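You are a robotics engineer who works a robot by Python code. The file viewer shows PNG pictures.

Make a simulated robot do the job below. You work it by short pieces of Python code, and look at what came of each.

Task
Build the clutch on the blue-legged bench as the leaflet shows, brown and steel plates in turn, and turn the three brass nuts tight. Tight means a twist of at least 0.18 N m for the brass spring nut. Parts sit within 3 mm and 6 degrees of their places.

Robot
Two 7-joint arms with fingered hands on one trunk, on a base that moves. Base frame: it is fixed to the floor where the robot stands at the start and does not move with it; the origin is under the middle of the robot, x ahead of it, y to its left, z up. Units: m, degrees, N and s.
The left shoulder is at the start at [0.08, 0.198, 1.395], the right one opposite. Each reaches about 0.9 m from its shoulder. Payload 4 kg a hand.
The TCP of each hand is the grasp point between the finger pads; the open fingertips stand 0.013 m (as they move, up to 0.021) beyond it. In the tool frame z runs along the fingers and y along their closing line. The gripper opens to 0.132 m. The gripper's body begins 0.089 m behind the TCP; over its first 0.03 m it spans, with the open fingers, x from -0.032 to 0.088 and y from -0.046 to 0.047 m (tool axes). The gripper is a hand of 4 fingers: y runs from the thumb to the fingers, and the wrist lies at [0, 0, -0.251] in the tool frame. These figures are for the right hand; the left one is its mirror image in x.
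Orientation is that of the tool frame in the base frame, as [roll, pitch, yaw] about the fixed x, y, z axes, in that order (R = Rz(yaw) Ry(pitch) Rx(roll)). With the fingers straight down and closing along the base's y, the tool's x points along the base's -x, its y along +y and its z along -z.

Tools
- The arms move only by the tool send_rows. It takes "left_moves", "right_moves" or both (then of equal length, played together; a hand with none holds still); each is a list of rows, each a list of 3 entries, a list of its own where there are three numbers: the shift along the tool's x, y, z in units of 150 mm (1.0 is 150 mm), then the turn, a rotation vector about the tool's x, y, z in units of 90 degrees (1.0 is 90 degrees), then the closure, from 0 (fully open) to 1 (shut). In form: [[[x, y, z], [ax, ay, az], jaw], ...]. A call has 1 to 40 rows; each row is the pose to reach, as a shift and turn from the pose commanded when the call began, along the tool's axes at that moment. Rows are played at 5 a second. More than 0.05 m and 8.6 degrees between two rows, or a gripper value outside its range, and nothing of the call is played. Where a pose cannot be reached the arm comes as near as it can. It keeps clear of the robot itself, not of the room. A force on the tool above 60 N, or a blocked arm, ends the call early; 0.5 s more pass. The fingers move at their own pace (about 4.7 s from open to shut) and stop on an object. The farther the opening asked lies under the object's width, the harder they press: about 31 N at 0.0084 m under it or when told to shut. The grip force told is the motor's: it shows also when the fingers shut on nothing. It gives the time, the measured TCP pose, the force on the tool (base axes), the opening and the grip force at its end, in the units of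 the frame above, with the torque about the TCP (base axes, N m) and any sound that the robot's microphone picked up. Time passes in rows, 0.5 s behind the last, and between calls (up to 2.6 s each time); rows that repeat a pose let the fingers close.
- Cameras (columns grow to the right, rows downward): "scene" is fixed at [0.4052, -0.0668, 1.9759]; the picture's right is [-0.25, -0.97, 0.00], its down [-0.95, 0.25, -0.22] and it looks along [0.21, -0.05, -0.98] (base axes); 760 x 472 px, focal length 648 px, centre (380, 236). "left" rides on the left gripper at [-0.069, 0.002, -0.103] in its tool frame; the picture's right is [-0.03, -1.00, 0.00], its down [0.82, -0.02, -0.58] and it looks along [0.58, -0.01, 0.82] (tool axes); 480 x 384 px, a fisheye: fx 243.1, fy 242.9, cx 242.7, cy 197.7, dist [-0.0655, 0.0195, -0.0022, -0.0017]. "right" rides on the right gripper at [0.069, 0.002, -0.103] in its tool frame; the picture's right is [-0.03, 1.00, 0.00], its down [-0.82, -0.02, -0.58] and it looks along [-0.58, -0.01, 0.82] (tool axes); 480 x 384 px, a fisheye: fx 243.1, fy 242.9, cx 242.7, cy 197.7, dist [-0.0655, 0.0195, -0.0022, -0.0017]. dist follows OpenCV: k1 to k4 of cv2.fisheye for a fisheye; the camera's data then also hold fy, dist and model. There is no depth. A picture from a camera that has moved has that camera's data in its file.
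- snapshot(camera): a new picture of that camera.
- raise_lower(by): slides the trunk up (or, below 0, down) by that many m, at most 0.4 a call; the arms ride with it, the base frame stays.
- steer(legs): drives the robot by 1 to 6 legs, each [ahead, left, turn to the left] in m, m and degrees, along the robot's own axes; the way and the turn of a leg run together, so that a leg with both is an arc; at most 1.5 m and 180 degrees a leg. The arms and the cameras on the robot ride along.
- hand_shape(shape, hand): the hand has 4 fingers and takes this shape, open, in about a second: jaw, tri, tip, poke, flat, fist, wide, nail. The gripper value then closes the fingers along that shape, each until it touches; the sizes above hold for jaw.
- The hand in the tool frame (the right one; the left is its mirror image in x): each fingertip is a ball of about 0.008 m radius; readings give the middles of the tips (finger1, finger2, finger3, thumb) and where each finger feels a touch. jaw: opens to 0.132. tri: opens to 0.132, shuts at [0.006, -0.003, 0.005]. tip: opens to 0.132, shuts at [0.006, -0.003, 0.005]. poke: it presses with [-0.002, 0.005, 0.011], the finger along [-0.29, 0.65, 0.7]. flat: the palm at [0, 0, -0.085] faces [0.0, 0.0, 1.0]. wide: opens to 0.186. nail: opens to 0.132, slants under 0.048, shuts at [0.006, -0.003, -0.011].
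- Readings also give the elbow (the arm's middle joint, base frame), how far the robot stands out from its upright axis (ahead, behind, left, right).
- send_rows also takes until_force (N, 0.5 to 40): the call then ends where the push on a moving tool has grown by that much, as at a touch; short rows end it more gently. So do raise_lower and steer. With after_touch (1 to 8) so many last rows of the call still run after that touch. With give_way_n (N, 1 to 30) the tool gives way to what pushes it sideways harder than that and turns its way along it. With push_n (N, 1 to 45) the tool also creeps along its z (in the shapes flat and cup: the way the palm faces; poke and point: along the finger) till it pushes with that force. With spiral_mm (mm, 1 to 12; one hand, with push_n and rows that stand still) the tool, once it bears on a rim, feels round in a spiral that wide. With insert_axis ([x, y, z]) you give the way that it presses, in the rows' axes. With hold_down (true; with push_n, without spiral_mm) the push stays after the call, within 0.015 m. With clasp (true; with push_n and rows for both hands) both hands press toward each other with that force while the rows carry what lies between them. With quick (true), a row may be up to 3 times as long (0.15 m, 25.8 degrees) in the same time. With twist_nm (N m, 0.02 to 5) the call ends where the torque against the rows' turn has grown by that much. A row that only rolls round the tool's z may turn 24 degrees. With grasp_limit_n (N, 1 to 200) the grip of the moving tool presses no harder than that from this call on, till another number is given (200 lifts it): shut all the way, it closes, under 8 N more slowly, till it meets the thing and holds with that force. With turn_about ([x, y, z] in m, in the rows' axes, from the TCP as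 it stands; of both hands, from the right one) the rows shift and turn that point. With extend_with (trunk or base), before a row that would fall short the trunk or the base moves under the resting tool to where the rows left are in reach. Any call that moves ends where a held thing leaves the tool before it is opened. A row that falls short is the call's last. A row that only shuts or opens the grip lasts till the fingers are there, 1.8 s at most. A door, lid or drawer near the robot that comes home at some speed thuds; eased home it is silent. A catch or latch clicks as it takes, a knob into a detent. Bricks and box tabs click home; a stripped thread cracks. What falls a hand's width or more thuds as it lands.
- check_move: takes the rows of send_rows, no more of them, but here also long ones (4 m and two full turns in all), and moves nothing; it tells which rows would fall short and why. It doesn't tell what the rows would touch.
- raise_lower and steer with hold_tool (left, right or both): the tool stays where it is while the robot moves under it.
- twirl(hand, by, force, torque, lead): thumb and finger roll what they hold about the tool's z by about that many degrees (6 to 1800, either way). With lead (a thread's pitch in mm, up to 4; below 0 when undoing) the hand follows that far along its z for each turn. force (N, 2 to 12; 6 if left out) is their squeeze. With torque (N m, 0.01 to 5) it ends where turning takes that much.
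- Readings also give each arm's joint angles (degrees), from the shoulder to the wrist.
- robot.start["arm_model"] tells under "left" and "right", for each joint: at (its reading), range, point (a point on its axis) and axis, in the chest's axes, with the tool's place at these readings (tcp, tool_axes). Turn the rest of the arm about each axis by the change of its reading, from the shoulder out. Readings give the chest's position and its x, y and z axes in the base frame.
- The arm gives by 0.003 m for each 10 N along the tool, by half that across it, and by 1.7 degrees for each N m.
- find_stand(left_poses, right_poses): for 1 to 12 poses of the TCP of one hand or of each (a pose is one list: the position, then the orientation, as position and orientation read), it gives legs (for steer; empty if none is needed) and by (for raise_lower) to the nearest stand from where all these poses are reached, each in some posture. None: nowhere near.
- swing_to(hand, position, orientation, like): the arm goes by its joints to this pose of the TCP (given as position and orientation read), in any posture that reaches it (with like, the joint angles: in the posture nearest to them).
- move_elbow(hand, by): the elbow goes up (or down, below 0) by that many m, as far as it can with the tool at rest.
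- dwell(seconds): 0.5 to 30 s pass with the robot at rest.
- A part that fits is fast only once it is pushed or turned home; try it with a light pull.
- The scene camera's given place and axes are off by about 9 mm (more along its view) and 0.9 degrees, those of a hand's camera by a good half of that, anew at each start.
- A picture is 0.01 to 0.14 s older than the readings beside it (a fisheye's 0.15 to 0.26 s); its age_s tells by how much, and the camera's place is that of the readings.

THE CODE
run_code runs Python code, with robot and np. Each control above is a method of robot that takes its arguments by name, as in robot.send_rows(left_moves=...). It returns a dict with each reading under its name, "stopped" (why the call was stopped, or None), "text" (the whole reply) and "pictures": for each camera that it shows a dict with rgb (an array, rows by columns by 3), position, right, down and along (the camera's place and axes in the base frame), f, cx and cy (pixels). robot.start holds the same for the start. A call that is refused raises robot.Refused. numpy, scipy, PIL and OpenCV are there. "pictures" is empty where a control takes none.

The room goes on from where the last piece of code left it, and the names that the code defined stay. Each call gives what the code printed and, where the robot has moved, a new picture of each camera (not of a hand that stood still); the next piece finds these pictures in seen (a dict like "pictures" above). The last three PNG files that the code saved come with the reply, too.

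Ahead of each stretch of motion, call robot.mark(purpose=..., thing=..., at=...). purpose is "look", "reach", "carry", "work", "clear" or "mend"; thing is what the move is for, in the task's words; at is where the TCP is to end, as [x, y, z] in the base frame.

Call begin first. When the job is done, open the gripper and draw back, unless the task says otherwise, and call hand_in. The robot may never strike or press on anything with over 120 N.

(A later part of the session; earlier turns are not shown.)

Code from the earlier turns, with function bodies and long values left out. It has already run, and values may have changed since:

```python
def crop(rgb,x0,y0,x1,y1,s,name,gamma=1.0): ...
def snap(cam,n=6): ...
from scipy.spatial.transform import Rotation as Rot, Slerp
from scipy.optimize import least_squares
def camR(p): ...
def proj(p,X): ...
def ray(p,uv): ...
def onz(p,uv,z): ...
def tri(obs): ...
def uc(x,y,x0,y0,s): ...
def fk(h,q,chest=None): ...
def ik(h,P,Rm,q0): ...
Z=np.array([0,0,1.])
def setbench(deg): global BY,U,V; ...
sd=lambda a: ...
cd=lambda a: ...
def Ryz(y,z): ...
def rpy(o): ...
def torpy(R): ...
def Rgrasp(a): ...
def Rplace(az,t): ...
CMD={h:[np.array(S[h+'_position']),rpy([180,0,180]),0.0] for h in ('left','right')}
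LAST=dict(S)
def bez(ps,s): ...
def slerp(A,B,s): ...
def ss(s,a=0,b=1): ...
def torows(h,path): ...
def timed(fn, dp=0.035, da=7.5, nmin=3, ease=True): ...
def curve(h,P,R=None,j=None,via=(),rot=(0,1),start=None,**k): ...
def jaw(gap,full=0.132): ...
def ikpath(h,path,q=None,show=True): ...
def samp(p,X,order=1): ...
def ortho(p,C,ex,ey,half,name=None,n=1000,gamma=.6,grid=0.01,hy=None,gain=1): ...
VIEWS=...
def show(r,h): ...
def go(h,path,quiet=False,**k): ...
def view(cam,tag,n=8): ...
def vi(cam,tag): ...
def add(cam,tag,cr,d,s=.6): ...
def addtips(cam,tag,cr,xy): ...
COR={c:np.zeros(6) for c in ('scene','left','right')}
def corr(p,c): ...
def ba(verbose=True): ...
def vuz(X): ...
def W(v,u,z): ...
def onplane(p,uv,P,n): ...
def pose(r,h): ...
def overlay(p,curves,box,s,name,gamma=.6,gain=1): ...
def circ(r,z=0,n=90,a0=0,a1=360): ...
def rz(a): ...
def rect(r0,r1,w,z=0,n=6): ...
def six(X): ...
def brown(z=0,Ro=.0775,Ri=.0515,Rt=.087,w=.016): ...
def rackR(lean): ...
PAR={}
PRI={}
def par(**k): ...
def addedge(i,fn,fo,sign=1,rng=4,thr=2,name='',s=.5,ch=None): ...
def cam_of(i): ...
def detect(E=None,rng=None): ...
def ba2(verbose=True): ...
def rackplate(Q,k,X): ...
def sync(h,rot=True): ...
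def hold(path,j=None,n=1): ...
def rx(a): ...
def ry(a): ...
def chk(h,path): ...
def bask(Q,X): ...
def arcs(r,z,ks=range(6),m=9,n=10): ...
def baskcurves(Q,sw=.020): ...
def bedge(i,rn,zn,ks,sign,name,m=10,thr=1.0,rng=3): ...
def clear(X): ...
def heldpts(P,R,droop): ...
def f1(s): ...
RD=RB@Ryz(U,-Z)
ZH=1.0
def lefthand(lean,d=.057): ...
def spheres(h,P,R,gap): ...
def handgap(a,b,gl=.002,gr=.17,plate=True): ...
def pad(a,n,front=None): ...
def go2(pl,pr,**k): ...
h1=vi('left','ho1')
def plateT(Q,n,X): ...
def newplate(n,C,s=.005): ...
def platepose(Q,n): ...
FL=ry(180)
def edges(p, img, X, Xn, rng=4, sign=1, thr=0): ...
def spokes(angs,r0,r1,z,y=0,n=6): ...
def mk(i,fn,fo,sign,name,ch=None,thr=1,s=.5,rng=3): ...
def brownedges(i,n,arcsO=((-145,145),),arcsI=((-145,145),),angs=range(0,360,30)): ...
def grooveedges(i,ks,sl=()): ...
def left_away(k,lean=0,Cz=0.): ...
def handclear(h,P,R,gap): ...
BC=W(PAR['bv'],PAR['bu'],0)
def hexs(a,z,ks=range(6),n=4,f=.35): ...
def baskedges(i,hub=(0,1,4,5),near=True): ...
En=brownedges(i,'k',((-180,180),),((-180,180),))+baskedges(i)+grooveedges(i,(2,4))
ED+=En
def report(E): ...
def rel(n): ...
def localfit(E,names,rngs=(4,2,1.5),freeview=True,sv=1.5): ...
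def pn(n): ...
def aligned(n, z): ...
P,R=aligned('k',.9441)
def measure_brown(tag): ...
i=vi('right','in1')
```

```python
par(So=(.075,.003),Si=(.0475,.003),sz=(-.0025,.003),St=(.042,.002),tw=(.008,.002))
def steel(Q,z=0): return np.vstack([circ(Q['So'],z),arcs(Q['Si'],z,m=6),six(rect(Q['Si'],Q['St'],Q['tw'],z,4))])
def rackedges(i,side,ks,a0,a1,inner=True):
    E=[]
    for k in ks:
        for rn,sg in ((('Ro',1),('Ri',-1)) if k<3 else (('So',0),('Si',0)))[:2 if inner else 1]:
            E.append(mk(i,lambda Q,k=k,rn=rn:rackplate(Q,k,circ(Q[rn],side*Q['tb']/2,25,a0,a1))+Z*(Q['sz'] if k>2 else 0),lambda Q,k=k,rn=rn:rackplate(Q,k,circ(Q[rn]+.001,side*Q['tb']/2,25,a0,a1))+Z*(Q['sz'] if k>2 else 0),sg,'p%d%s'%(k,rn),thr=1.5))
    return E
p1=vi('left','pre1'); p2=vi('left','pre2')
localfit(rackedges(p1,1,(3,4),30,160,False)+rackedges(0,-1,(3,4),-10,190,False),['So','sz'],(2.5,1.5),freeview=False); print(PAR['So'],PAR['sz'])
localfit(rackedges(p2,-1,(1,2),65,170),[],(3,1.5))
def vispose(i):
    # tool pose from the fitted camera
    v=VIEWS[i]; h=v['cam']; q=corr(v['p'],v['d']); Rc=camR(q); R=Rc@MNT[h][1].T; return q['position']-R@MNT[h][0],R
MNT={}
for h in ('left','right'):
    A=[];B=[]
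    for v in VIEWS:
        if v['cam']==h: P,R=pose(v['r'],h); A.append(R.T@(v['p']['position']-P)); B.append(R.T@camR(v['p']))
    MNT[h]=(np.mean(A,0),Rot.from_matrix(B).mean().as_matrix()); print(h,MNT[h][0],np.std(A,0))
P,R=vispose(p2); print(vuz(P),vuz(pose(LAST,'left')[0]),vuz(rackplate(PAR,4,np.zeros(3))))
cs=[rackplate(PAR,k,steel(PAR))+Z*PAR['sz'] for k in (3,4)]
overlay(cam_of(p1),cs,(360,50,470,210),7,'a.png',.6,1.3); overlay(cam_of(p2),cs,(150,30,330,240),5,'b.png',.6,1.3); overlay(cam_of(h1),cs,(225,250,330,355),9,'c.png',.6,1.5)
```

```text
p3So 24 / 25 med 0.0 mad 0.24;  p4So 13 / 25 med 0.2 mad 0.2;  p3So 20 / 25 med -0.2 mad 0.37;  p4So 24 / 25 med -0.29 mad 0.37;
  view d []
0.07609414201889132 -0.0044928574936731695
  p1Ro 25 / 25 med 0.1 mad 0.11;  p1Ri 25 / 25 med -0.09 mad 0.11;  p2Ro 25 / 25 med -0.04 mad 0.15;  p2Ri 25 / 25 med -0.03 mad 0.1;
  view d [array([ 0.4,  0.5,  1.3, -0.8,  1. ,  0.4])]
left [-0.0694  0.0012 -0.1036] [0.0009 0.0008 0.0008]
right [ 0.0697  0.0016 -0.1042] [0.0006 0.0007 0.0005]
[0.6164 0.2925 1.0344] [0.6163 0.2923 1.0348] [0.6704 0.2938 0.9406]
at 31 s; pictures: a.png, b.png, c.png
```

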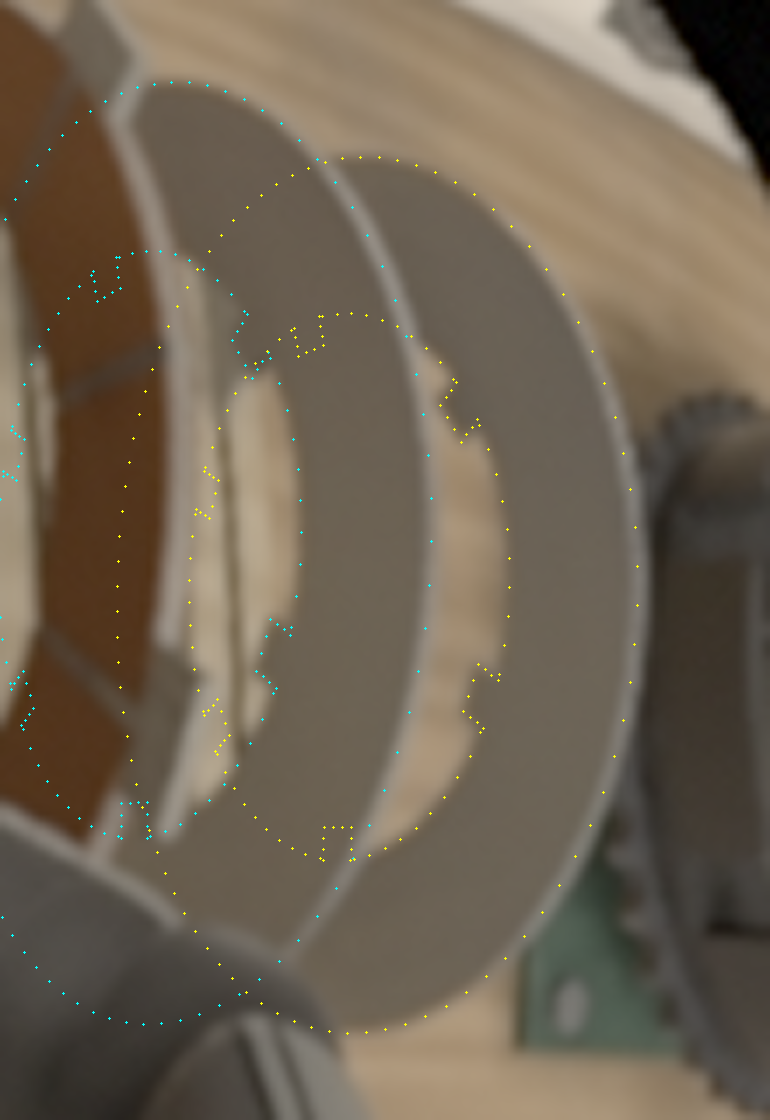

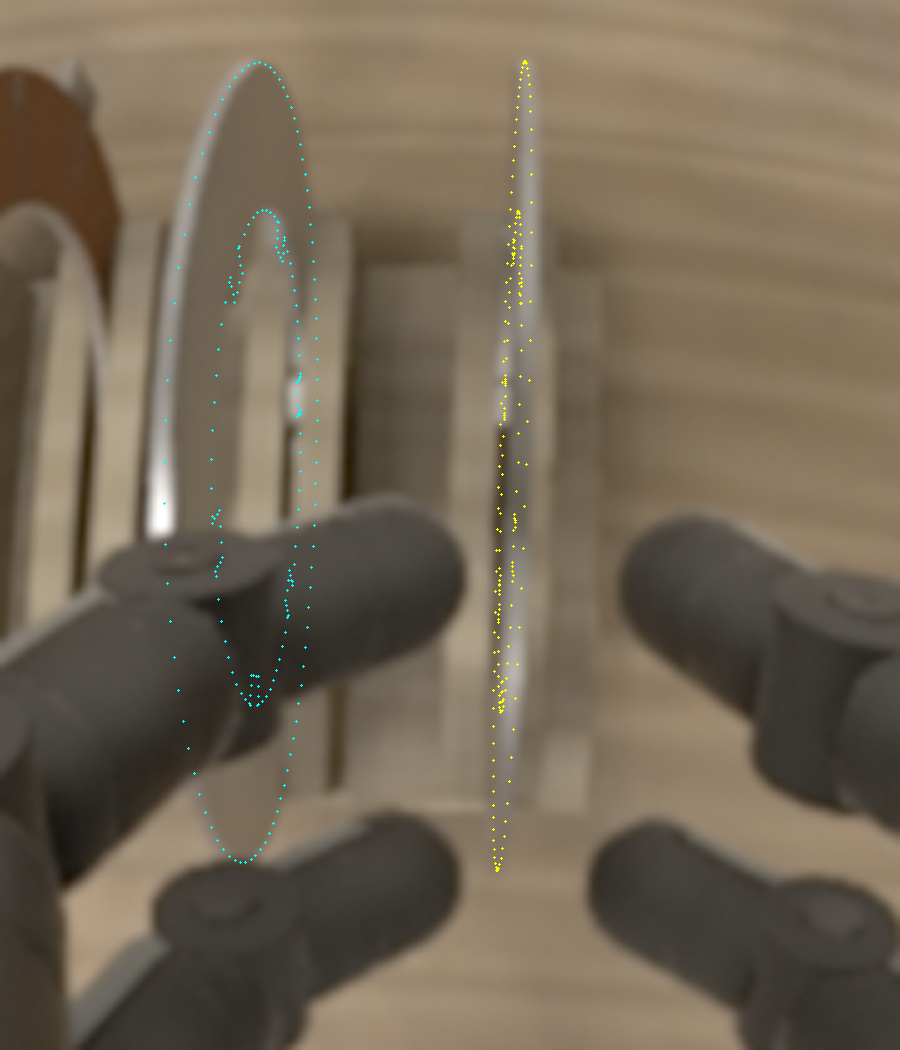

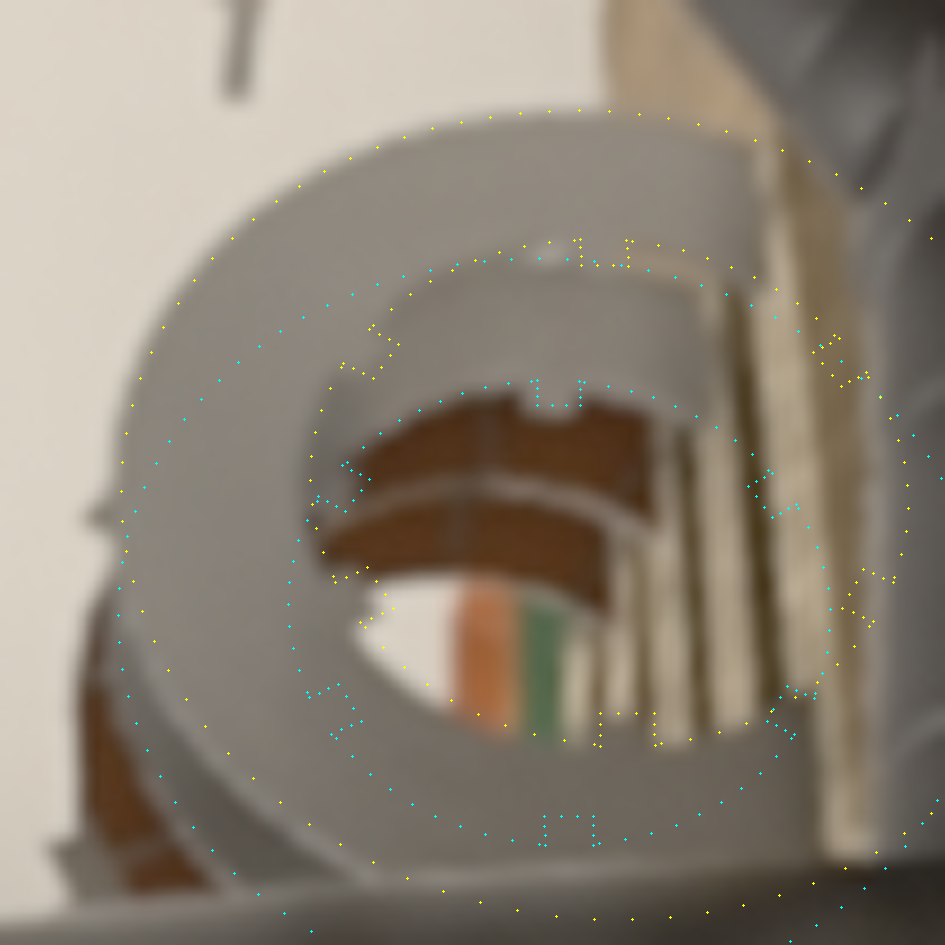

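```python
def vsync(h,i): CMD[h][0],CMD[h][1]=vispose(i)
vsync('left',p2); vsync('right',vi('right','in1'))
Rg=rz(PAR['ryaw'])@Rgrasp(30); C=rackplate(PAR,4,np.zeros(3))-Z*.004; Pg=C-Rg[:,2]*.060
RWAIT=W(.668,-.10,1.05)
def right_away(): P0=CMD['right'][0]; return curve('right',RWAIT,RD,via=[P0+Z*.09],dp=.035)
pl=curve('left',Pg,Rg,via=[C-Rg[:,2]*.10],dp=.018); pl+=hold(pl,1.0,4); pr=right_away(); n=max(len(pl),len(pr)); pl=pad(pl,n); pr=pad(pr,n)
c=robot.check_move(left_moves=torows('left',pl),right_moves=torows('right',pr))['text'].split('\n')[0]; print(c,n,[round(handclear('right',p,R,.166)) for p,R,j in pr])
if c.startswith('every'):
    robot.mark(purpose='reach',thing='first steel plate',at=Pg.tolist())
    r=go2(pl,pr,grasp_limit_n=200)
```

```text
every row is in reach 9 [4, 25, 35, 38, 48, 57, 63, 71, 75]
t 34.0 stopped: None | pos [0.6994 0.0795 0.9901] err mm [-0.5 -0.7  1.5] rot err [-0.11 -0.07 -0.33]
  F [-0.4, -0.8, 0.2] T [0.02, 0.05, 0.0] gap 0.0 grip 31.4 q [-8.9, 26.6, 10.5, 75.0, 154.6, 98.8, -129.0] chest z 1.3906
  tips [[-0.0179, 0.0062, 0.0038], [0.0186, 0.0061, 0.0042], [0.0171, -0.005, 0.0038], [-0.0185, -0.0056, 0.0043]]
   {'left_touch': [[-0.0187, 0.0014, 0.0037], [0.0175, 0.002, 0.0035], [0.0178, -0.0005, 0.0037], [-0.0188, -0.0007, 0.0038]], "left joints allow a turn about the tool's z of": [40.0, -300.0], "right joints allow a turn about the tool's z of": [150.0, -220.0]}
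t 34.0 stopped: None | pos [ 0.604  -0.3035  1.049 ] err mm [ 0.1 -0.9 -1. ] rot err [-0.03 -0.41  0.02]
  F [0.6, -0.4, -0.2] T [0.0, 0.01, 0.03] gap 0.1647 grip 0.1 q [11.5, 21.4, 51.5, 39.5, 121.5, 146.2, 37.8] chest z 1.3906
  tips [[0.0182, 0.0905, -0.0071], [-0.0184, 0.0904, -0.0061], [-0.0174, -0.0911, -0.0055], [0.0181, -0.0909, -0.0063]]
   {'left_touch': [[-0.0187, 0.0014, 0.0037], [0.0175, 0.002, 0.0035], [0.0178, -0.0005, 0.0037], [-0.0188, -0.0007, 0.0038]], "left joints allow a turn about the tool's z of": [40.0, -300.0], "right joints allow a turn about the tool's z of": [150.0, -220.0]}
at 34 s; pictures: scene, right, left
```

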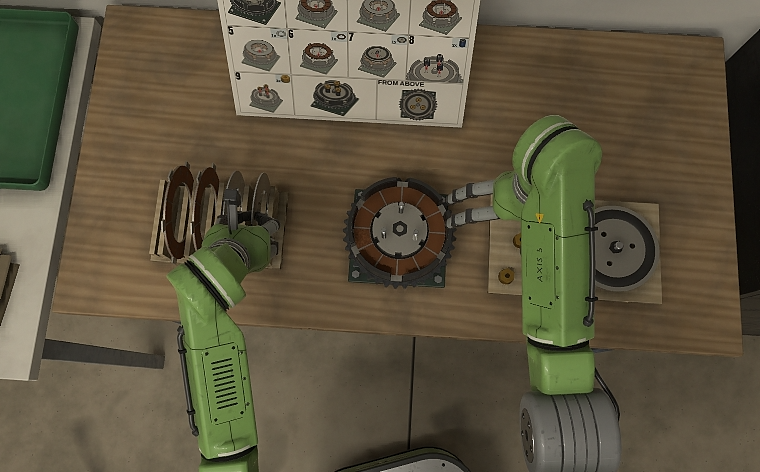

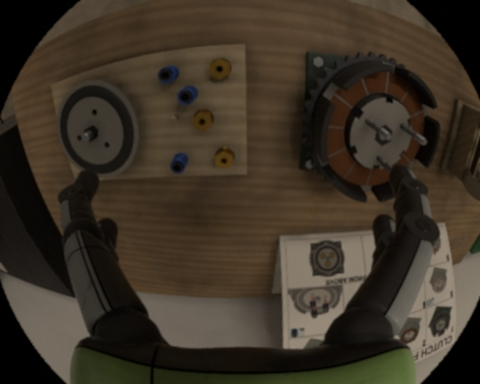

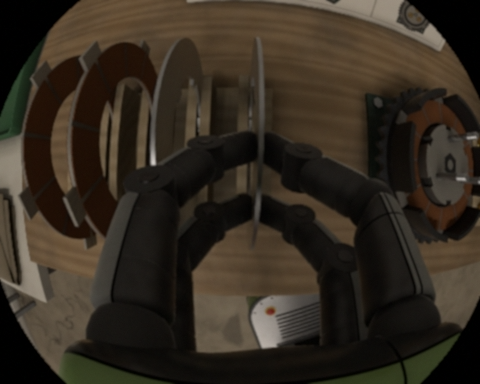

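```python
view('right','wait2'); view('left','grip2'); view('scene','b1in')
INRACK=[1,2,3]
P0,Rn,_=CMD['left']; PL,RL=lefthand(-2,.055)
Pm=W(.60,.16,1.10); Rm=slerp(Rn,RL,.72)
def f1(s):
    if s<.3: return P0+Z*.055*s/.3,Rn,1.
    t=(s-.3)/.7; return bez([P0+Z*.055,P0+Z*.11-U*.01,W(.605,.21,1.13),Pm],t),slerp(Rn,Rm,ss(t,.1,1.)),1.
pa=timed(f1,dp=.028,da=6.5)
print([clear(heldpts(p,R,np.degrees(np.arctan2(R[2,1],-R[2,2])).clip(0,45))) for p,R,j in pa]); print([clear(heldpts(p,R,0))[1] for p,R,j in pa]); print([round(handclear('left',p,R,0)) for p,R,j in pa]); print([handgap(a,CMD['right']) for a in pa])
r=chk('left',pa)
```

```text
[('rack', 0), ('rack', 0), ('rack', 0), ('rack', 20), ('rack', 35), ('rack', 45), ('rack', 55), ('rack', 64), ('basket', 61), ('basket', 52), ('basket', 50), ('basket', 51), ('basket', 51), ('basket', 50), ('basket', 48), ('studs', 37), ('studs', 32)]
[0, 0, 0, 20, 36, 47, 46, 44, 43, 42, 43, 47, 53, 63, 76, 88, 93]
[10, 17, 35, 59, 75, 86, 95, 103, 111, 119, 127, 135, 143, 149, 140, 130, 126]
[238, 238, 239, 232, 221, 212, 203, 196, 188, 182, 176, 170, 160, 144, 125, 107, 100]
every row is in reach
at 34 s; pictures: scene
```

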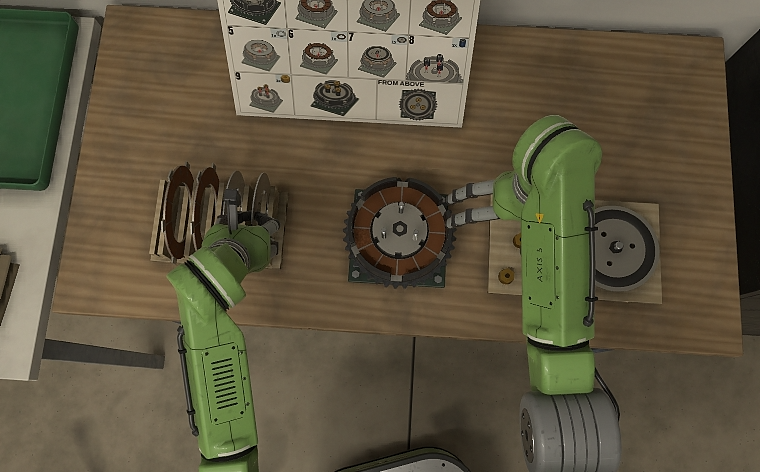

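```python
robot.mark(purpose='carry',thing='first steel plate',at=PL.tolist())
r=go('left',pa)
L9=view('left','mid2'); i=vi('left','mid2'); P,R=pose(r,'left')
def heldring(P,R,droop,d=.055,r=.076): return P+R[:,2]*.004+(circ(r,0,120)[:,[0,2,1]]+[0,0,d])@(R@rx(droop)).T
overlay(cam_of(i),[heldring(P,R,a) for a in (0,4,8)],(200,10,330,270),4.5,'a.png')
```

```text
t 38.6 stopped: None | pos [ 0.6169 -0.0347  1.102 ] err mm [-3.1 -0.4  2. ] rot err [-0.16 -0.03 -0.13]
  F [-0.3, 0.0, -2.3] T [0.03, 0.08, 0.01] gap 0.0 grip 31.0 q [-34.4, -1.4, 12.8, 103.8, 128.2, 54.7, -138.4] chest z 1.3908
  tips [[-0.0179, 0.0062, 0.0038], [0.0186, 0.0061, 0.0042], [0.0171, -0.005, 0.0038], [-0.0185, -0.0056, 0.0043]]
   {'left_touch': [[-0.0178, 0.0014, 0.0037], [0.0179, 0.0019, 0.0039], [0.0183, 0.0005, 0.0039], [-0.0178, -0.0009, 0.004]], "left joints allow a turn about the tool's z of": [30.0, -310.0]}
at 39 s; pictures: scene, left, a.png
```

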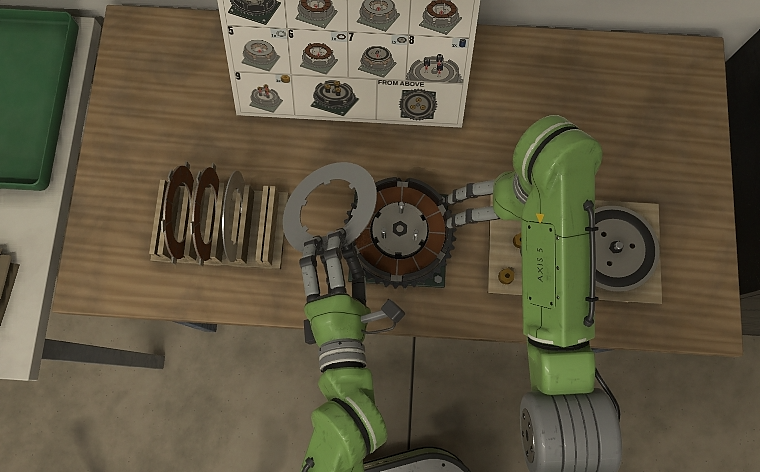

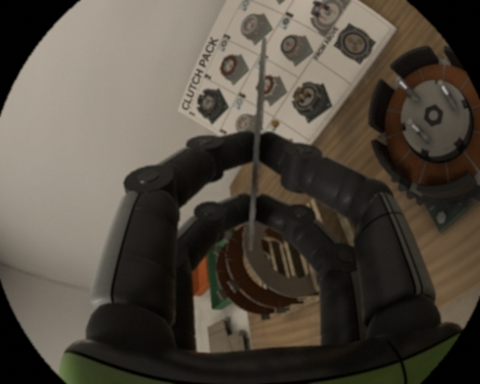

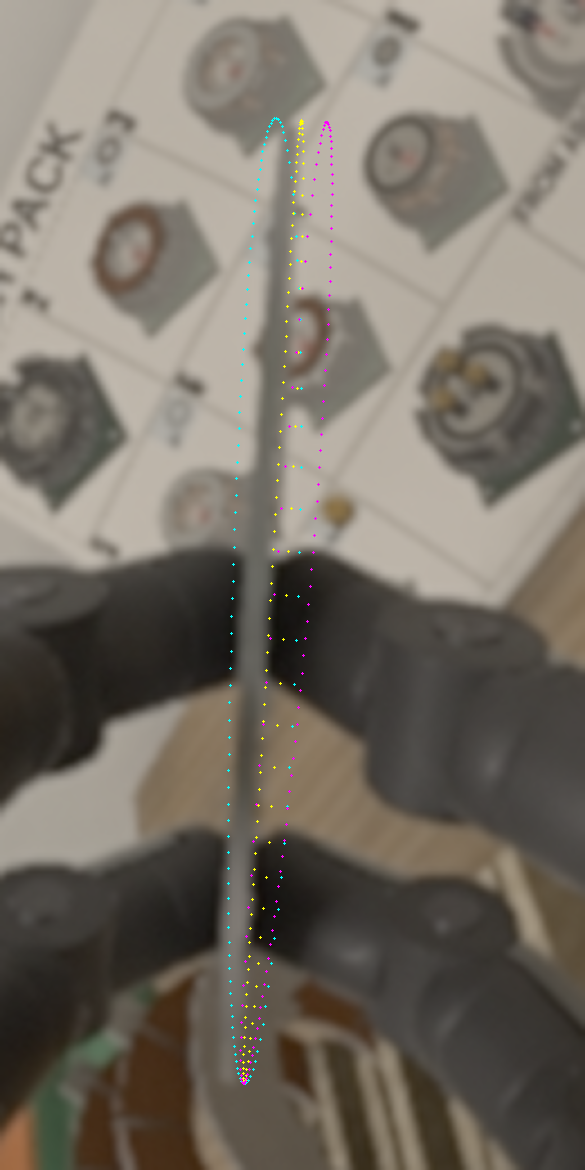

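```python
BC=W(PAR['bv'],PAR['bu'],0)
def msync(h,i):
    P,R=pose(VIEWS[i]['r'],h); VIEWS[i].setdefault('d',np.zeros(6)); P2,R2=vispose(i); CMD[h][0]=(P+P2)/2; CMD[h][1]=slerp(R,R2,.5)
msync('left',i)
PL,RL=lefthand(-4,.055)
pl=curve('left',PL,RL,via=[PL+Z*.05+U*.02],dp=.026,da=6)
def right_in(): return curve('right',BC+Z*(ZH+.02),RD,jaw(.166,.186),via=[BC+Z*1.065],dp=.03)
pr=[tuple(CMD['right'])]*5+right_in(); n=max(len(pl),len(pr)); print(len(pl),len(pr)); pl=pad(pl,n); pr=pad(pr,n)
g=[handgap(a,b) for a,b in zip(pl,pr)]; print(g,[clear(heldpts(p,R,5))[1] for p,R,j in pl])
c=robot.check_move(left_moves=torows('left',pl),right_moves=torows('right',pr))['text'].split('\n')[0]; print(c)
if c.startswith('every') and min(g[:-3])>20:
    r=go2(pl,pr)
    view('right','hov2'); view('left','hov2'); i=vi('right','hov2'); newplate('s',BC+Z*ZH)
    overlay(cam_of(i),[plateT(PAR,'s',steel(PAR,.001))],(0,0,480,384),3,'a.png')
```

```text
8 14
[91, 72, 44, 20, 1, 18, 41, 38, 40, 40, 40, 23, 11, 5] [101, 106, 92, 79, 69, 61, 59, 57, 57, 57, 57, 57, 57, 57]
every row is in reach
at 39 s; pictures: scene
```

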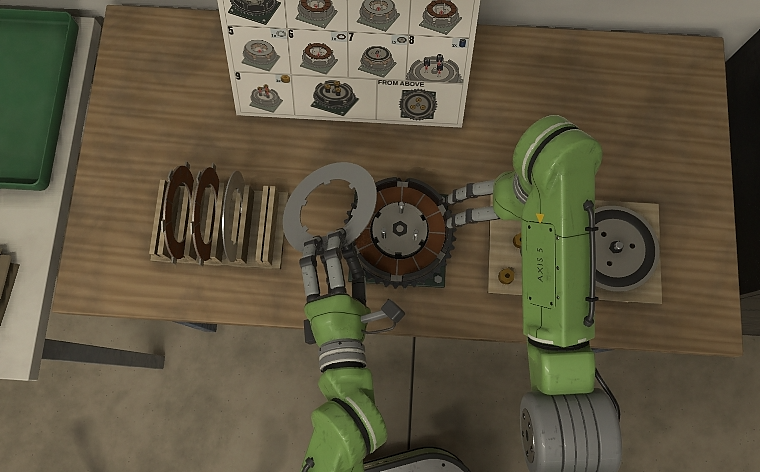

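```python
pl=curve('left',PL,RL,via=[PL+Z*.012+U*.075],dp=.026,da=6,rot=(-.3,.9))
pr=[tuple(CMD['right'])]*6+right_in(); n=max(len(pl),len(pr)); print(len(pl),len(pr)); pl=pad(pl,n); pr=pad(pr,n)
P0,R0_,_=CMD['left']
pl=pad(timed(lambda s:(bez([P0,PL+Z*.012+U*.075,PL],s),slerp(R0_,RL,1-(1-s)**1.5),1.),dp=.026,da=6),n)
g=[handgap(a,b) for a,b in zip(pl,pr)]; k=[clear(heldpts(p,R,5))[1] for p,R,j in pl]; print(g,k,[round(handclear('left',p,R,0)) for p,R,j in pl])
c=robot.check_move(left_moves=torows('left',pl),right_moves=torows('right',pr))['text'].split('\n')[0]; print(c)
if c.startswith('every') and min(g[:-3])>20 and min(k)>20:
    r=go2(pl,pr)
    view('right','hov2'); view('left','hov2'); i=vi('right','hov2'); newplate('s',BC+Z*ZH)
    overlay(cam_of(i),[plateT(PAR,'s',steel(PAR,.001))],(0,0,480,384),3,'a.png')
```

```text
8 15
[95, 83, 67, 53, 38, 28, 30, 45, 38, 40, 40, 40, 23, 11, 5] [95, 96, 88, 71, 55, 44, 45, 54, 57, 57, 57, 57, 57, 57, 57] [121, 106, 86, 63, 42, 24, 13, 9, 9, 9, 9, 9, 9, 9, 9]
every row is in reach
t 42.2 stopped: None | pos [ 0.5999 -0.1287  1.    ] err mm [0.6 0.5 0.3] rot err [-0.25 -0.13 -0.08]
  F [0.5, -0.2, -1.7] T [0.02, 0.11, 0.0] gap 0.0 grip 30.9 q [-41.7, 11.6, -9.2, 79.5, 55.2, 31.0, -70.1] chest z 1.3908
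  tips [[-0.0179, 0.0062, 0.0038], [0.0186, 0.0061, 0.0042], [0.0171, -0.005, 0.0038], [-0.0185, -0.0056, 0.0043]]
   {'left_touch': [[-0.018, 0.0021, 0.004], [0.0187, 0.0015, 0.0039], [0.0179, 0.0001, 0.003], [-0.0181, -0.0006, 0.0027]], "left joints allow a turn about the tool's z of": [100.0, -240.0], "right joints allow a turn about the tool's z of": [110.0, -240.0]}
t 42.2 stopped: None | pos [ 0.6547 -0.1489  1.0198] err mm [-1.7 -1.2 -0.2] rot err [ 0.06 -0.13  0.02]
  F [-0.2, 0.8, 0.1] T [0.03, 0.02, 0.0] gap 0.1647 grip 0.2 q [-4.9, 37.3, 28.4, 40.7, 129.8, 134.7, 62.7] chest z 1.3908
  tips [[0.0182, 0.0905, -0.0071], [-0.0184, 0.0904, -0.0061], [-0.0174, -0.0911, -0.0055], [0.0181, -0.0909, -0.0063]]
   {'left_touch': [[-0.018, 0.0021, 0.004], [0.0187, 0.0015, 0.0039], [0.0179, 0.0001, 0.003], [-0.0181, -0.0006, 0.0027]], "left joints allow a turn about the tool's z of": [100.0, -240.0], "right joints allow a turn about the tool's z of": [110.0, -240.0]}
at 42 s; pictures: scene, right, left, a.png
```

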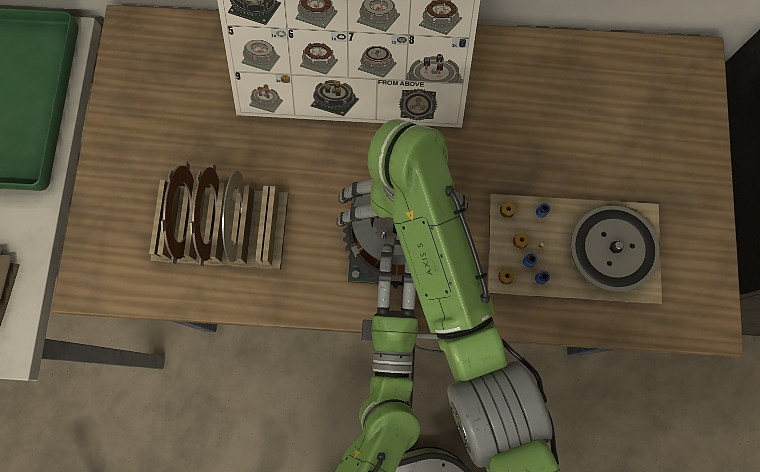

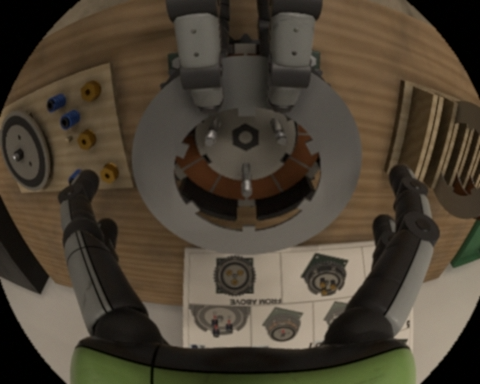

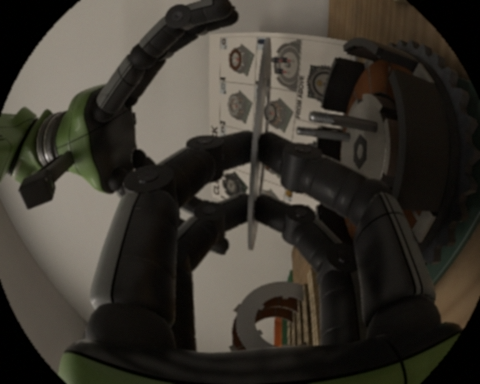

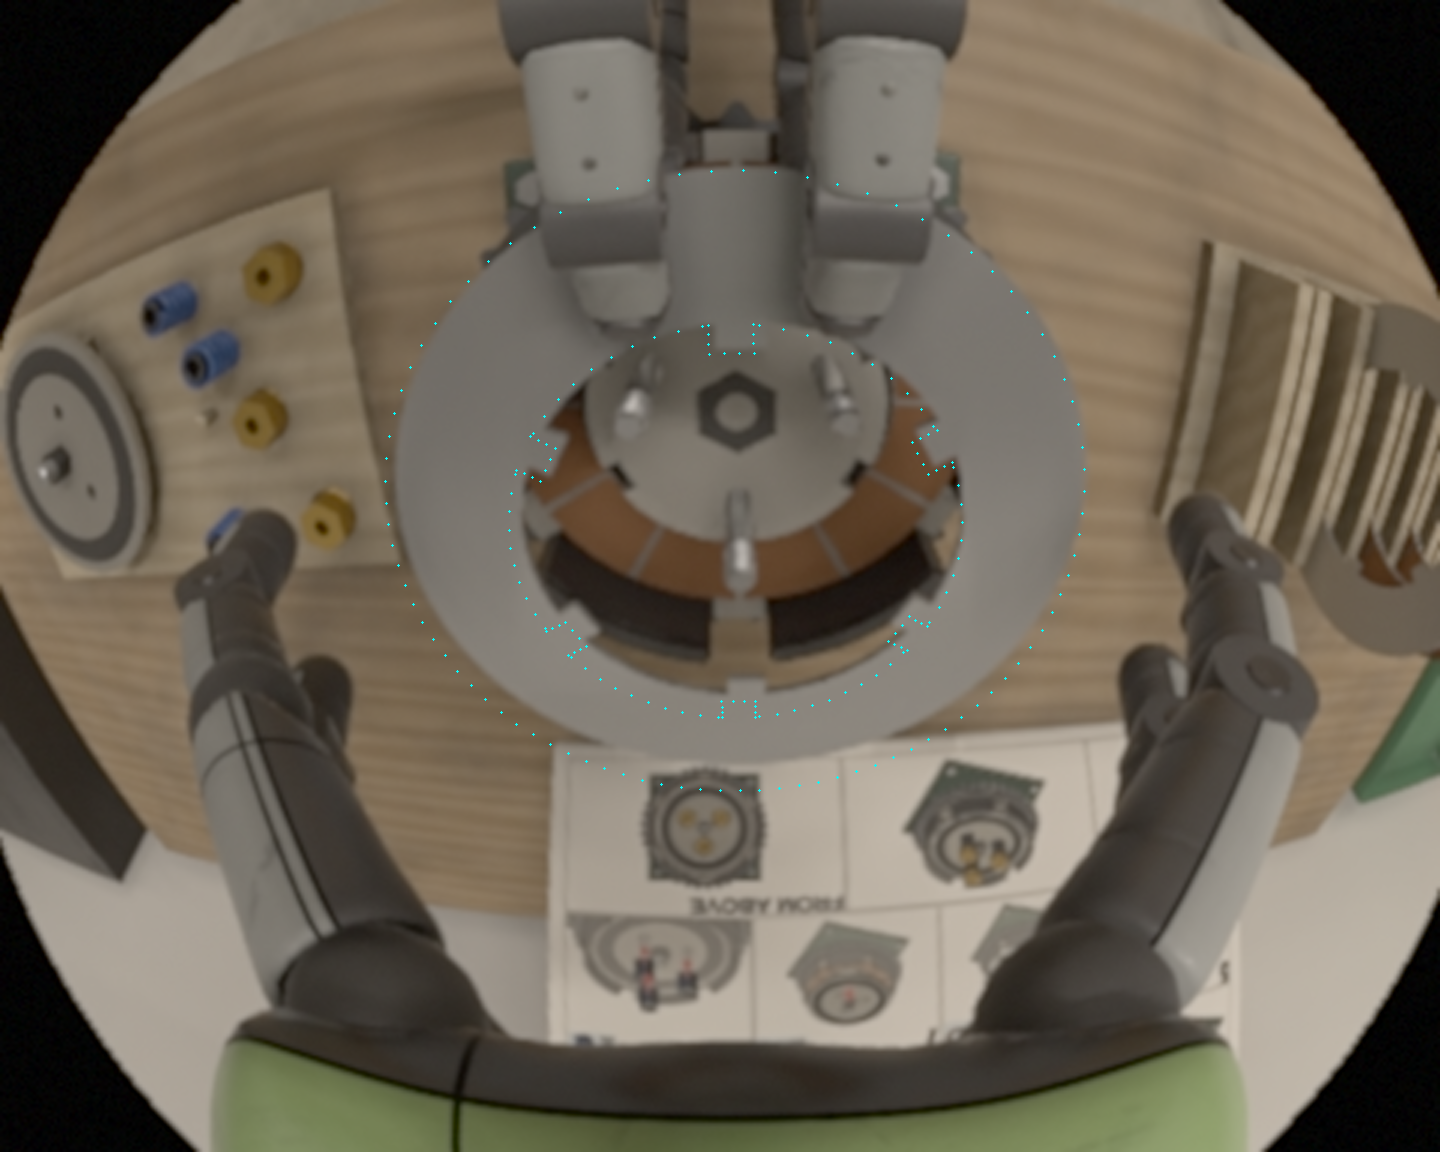

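```python
def steeledges(i,n,arcsO,segsI,teeth,ch=(-.6,0,1),chI=(-.3,0,1),h=.001):
    E=[]
    for a0,a1 in arcsO:
        N=int((a1-a0)/6)+2
        E.append(mk(i,lambda Q,a0=a0,a1=a1,N=N:plateT(Q,n,circ(Q['So'],h,N,a0,a1)),lambda Q,a0=a0,a1=a1,N=N:plateT(Q,n,circ(Q['So']+.001,h,N,a0,a1)),-1,'So',ch,thr=.5))
    for k in segsI:
        z=h if k in (2,3) else -h
        E.append(mk(i,lambda Q,k=k,z=z:plateT(Q,n,arcs(Q['Si'],z,(k,),11)),lambda Q,k=k,z=z:plateT(Q,n,arcs(Q['Si']+.001,z,(k,),11)),1,'Si%d'%k,chI,thr=.7))
    if teeth:
        for sg in (1,-1): E.append(mk(i,lambda Q,sg=sg:plateT(Q,n,spokes([60*k for k in teeth],.0435,.0455,0,sg*Q['tw']/2,3)),lambda Q,sg=sg:plateT(Q,n,spokes([60*k for k in teeth],.0435,.0455,0,sg*(Q['tw']/2+.001),3)),-1,'tooth',chI,thr=.5))
    return E
PAR['sp']=4; PAR['sz']=.996; PRI['sp']=(4,3); PRI['sz']=(.996,.004); par(So=(.0762,.0004),Si=(.0474,.0005))
E=steeledges(i,'s',((-135,-25),(25,135)),(0,1,4,5),(0,1,2,4,5))+baskedges(i,hub=(0,5),near=False)
localfit(E,pn('s')+['So','Si','tw']); rel('s'); print(PAR['So'],PAR['Si'],PAR['tw'])
overlay(cam_of(i),[plateT(PAR,'s',steel(PAR,.001))],(120,40,375,265),5,'a.png'); overlay(cam_of(vi('left','hov2')),[plateT(PAR,'s',steel(PAR,0))],(200,0,330,270),4.5,'b.png')
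C,Rp=platepose(PAR,'s'); print('plate height at pinch',(C-Rp[:,0]*.055)[2]); print(robot.snapshot(camera='left').keys())
```

```text
So 20 / 20 med 0.01 mad 0.21;  So 19 / 20 med 0.11 mad 0.11;  Si0 10 / 10 med -0.59 mad 0.59;  Si1 10 / 10 med 0.21 mad 0.3;  Si4 10 / 10 med 0.17 mad 0.17;  Si5 10 / 10 med -0.14 mad 0.19;  tooth 15 / 15 med 0.01 mad 0.13;  tooth 15 / 15 med -0.0 mad 0.2;  hub 20 / 20 med 0.07 mad 0.07;  hex 24 / 24 med 0.14 mad 0.15;  hc 16 / 16 med -0.11 mad 0.11;
  view d [array([-0.5,  0.7, -1.1, -0.8, -0.6, -0.1])]
plate-basket mm -0.34 1.35 z 0.9975 yaw 0.09 pitch 3.55 roll -0.73
0.07613895916022337 0.04783224891503075 0.00978203815088731
plate height at pinch 1.000953075198043
dict_keys(['stopped', 'text', 'taken', 'pictures'])
at 42 s; pictures: a.png, b.png
```

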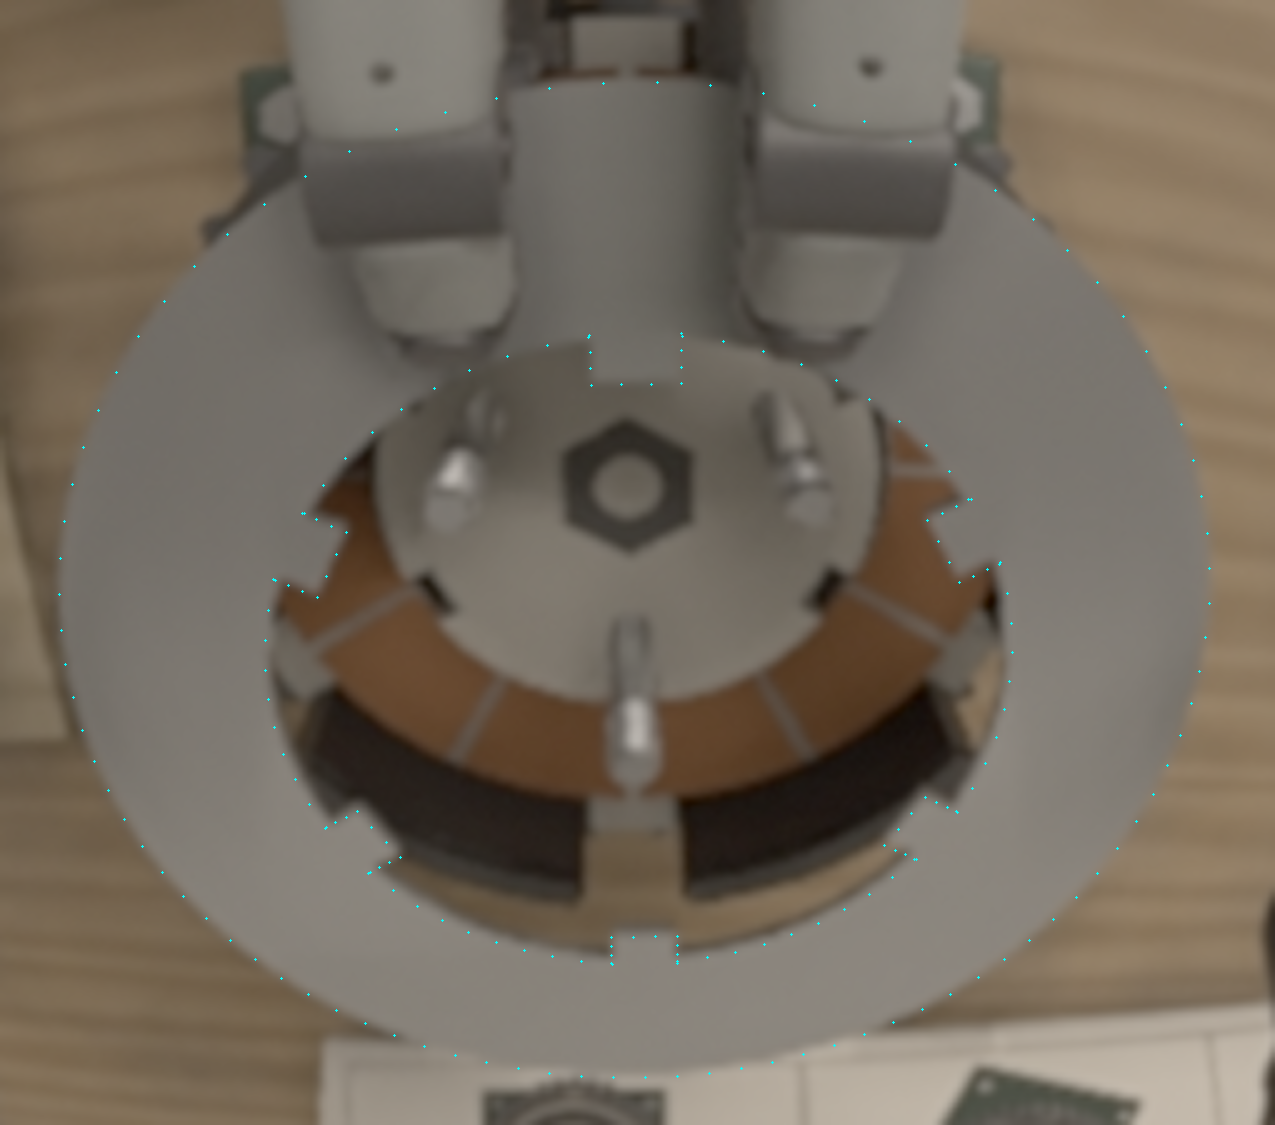

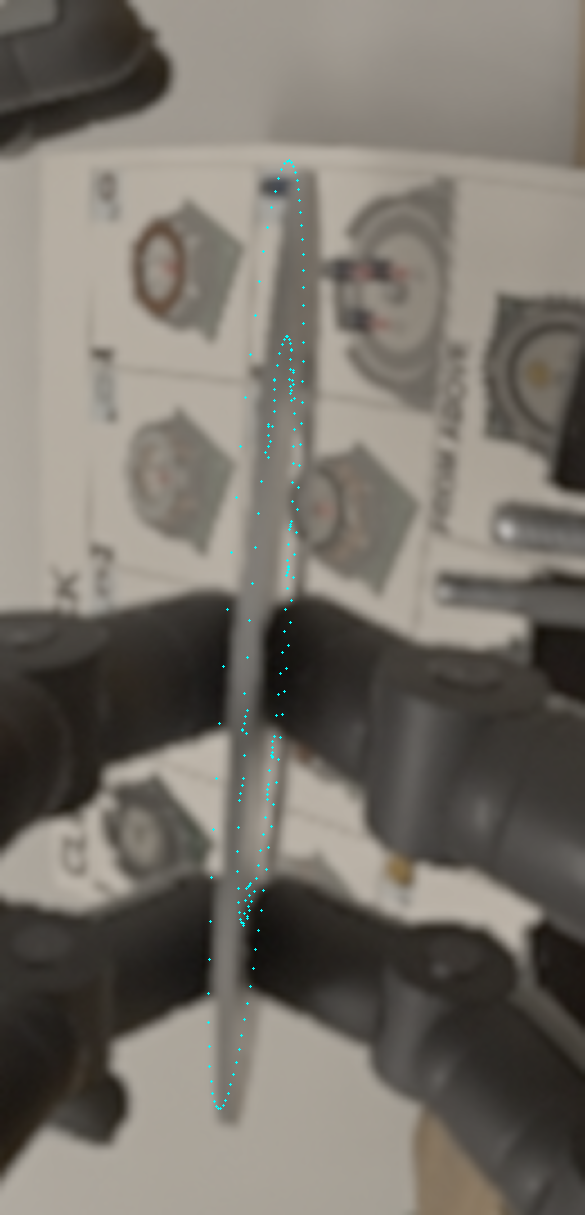

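```python
vsync('right',i); PAR['sp']+=.5; PAR['sr']=-.4; PAR['sz']-=.0008
C,Rp=platepose(PAR,'s')
robot.mark(purpose='reach',thing='first steel plate',at=C.tolist())
pr=curve('right',C+Rp[:,2]*.0015,Rp@FL,jaw(.160,.186),dp=.012); pr+=hold(pr,jaw(.130,.186),2)
r=go('right',pr,grasp_limit_n=12)
view('right','grip2'); L=view('left','both2'); crop(L['rgb'],160,0,400,300,4,'b.png',.6)
```

```text
t 44.5 stopped: None | pos [ 0.6563 -0.1473  0.998 ] err mm [-0.3 -1.  -0.2] rot err [ 0.11 -0.3  -0.18]
  F [0.6, 0.8, 0.2] T [0.02, 0.01, -0.01] gap 0.1449 grip 12.1 q [-4.6, 44.2, 20.6, 35.4, 134.0, 130.5, 65.5] chest z 1.3908
  tips [[0.0178, 0.0789, 0.0013], [-0.0175, 0.0791, 0.0015], [-0.0177, -0.0792, 0.0018], [0.0193, -0.0784, 0.0019]]
   {'left_mean force': [-0.41, 0.07, -1.91], 'left_touch': [[-0.0184, 0.0026, 0.0026], [0.018, 0.0017, 0.0038], [0.0181, -0.0001, 0.0054], [-0.0187, -0.0003, 0.0033]], 'right_mean force': [0.87, 0.15, 0.34], 'right_touch': [[0.0174, 0.0729, 0.0021], [-0.0168, 0.0733, 0.0018], [-0.0172, -0.0724, 0.0017], [0.0182, -0.0736, 0.0006]], "right joints allow a turn about the tool's z of": [110.0, -240.0]}
at 44 s; pictures: scene, right, b.png
```

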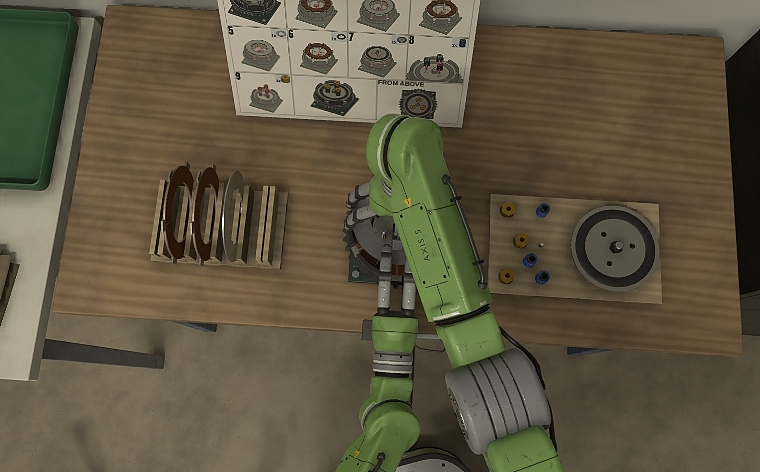

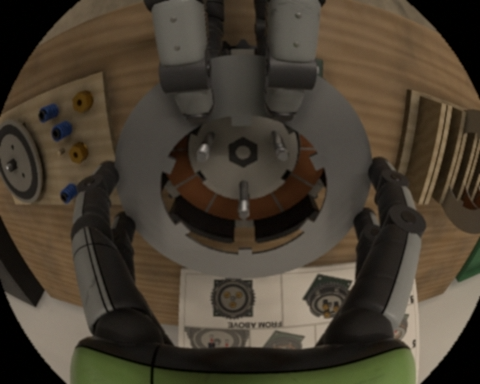

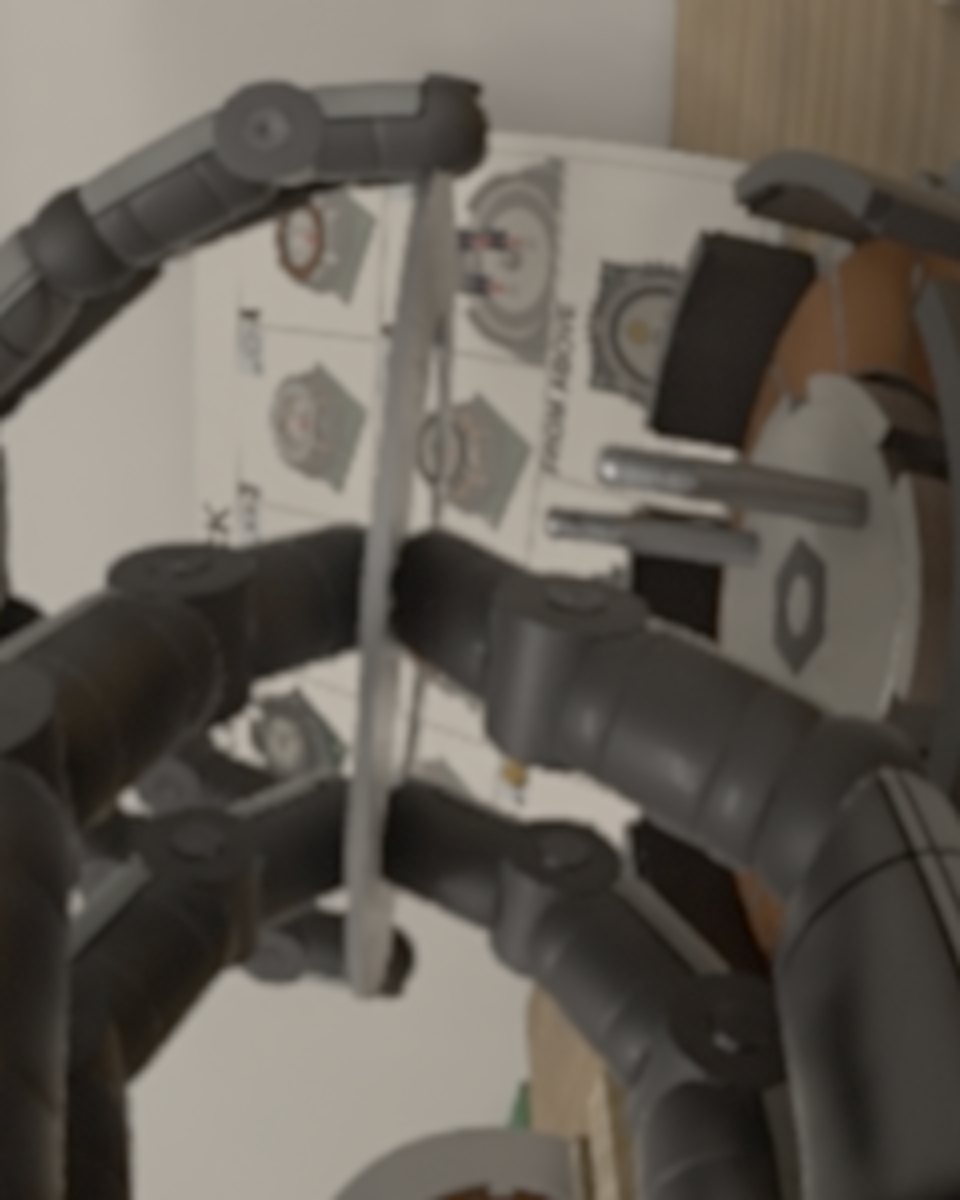

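```python
msync('left',vi('left','both2'))
pl=left_away(1,-3)
pr=[tuple(CMD['right'])]*5+curve('right',BC+Z*.951,RD,dp=.012); pr=pad(pr,len(pl))
g=[handgap(a,b,.014,.15,False) for a,b in zip(pl,pr)]; k=[round(handclear('left',p,R,.014)) for p,R,j in pl]; print(g,k)
c=robot.check_move(left_moves=torows('left',pl),right_moves=torows('right',pr))['text'].split('\n')[0]; print(c)
if c.startswith('every') and min(g)>20 and min(k)>5:
    robot.mark(purpose='carry',thing='first steel plate',at=(BC+Z*.947).tolist())
    r=go2([pl[0]]+pl,[pr[0]]+pr)
    view('right','low2'); view('left','pre3'); i=vi('right','low2'); newplate('m',pose(r,'right')[0]-Z*.002,.003)
    overlay(cam_of(i),[plateT(PAR,'m',steel(PAR,.001))],(90,15,400,300),4.5,'a.png',.6,1.3)
```

```text
[48, 53, 61, 71, 71, 73, 83, 95, 109, 125, 142, 161, 168, 179, 194, 211, 227, 238, 247, 246, 243] [6, 14, 25, 44, 57, 72, 89, 108, 121, 105, 93, 84, 80, 77, 70, 63, 58, 51, 40, 23, 16]
every row is in reach
t 45.4 stopped: stopped in row 1 (right hand): the held thing left the tool; the commanded pose is now the measured one | pos [ 0.5995 -0.1286  1.0009] err mm [-117.7 -346.5  -36.7] rot err [ 62.7  -70.59 -45.64]
  F [-0.5, 1.1, -1.7] T [-0.03, 0.0, 0.0] gap 0.013 grip 0.0 q [-41.8, 11.6, -9.2, 79.5, 54.9, 31.2, -69.9] chest z 1.3908
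  tips [[-0.0187, 0.0132, 0.0049], [0.0183, 0.0134, 0.0052], [0.0181, -0.0132, 0.0049], [-0.018, -0.0133, 0.0045]]
   {'left_touch': [None, None, [0.0192, -0.0076, 0.0094], None], "left joints allow a turn about the tool's z of": [100.0, -240.0], "right joints allow a turn about the tool's z of": [110.0, -240.0], 'stopped in row 1 (right hand)': 'the held thing left the tool; the commanded pose is now the measured one'}
t 45.4 stopped: stopped in row 1 (right hand): the held thing left the tool; the commanded pose is now the measured one | pos [ 0.656  -0.1473  0.998 ] err mm [-0.4  0.4 47. ] rot err [ 1.02  3.77 -0.27]
  F [0.1, 0.0, 0.1] T [-0.01, 0.04, -0.01] gap 0.1261 grip 0.2 q [-4.6, 44.2, 20.6, 35.4, 133.9, 130.5, 65.4] chest z 1.3908
  tips [[0.0185, 0.0692, 0.0068], [-0.0171, 0.0694, 0.007], [-0.0185, -0.0678, 0.0076], [0.0194, -0.0704, 0.0056]]
   {'left_touch': [None, None, [0.0192, -0.0076, 0.0094], None], "left joints allow a turn about the tool's z of": [100.0, -240.0], "right joints allow a turn about the tool's z of": [110.0, -240.0], 'stopped in row 1 (right hand)': 'the held thing left the tool; the commanded pose is now the measured one'}
at 46 s; pictures: scene, right, left, a.png
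```

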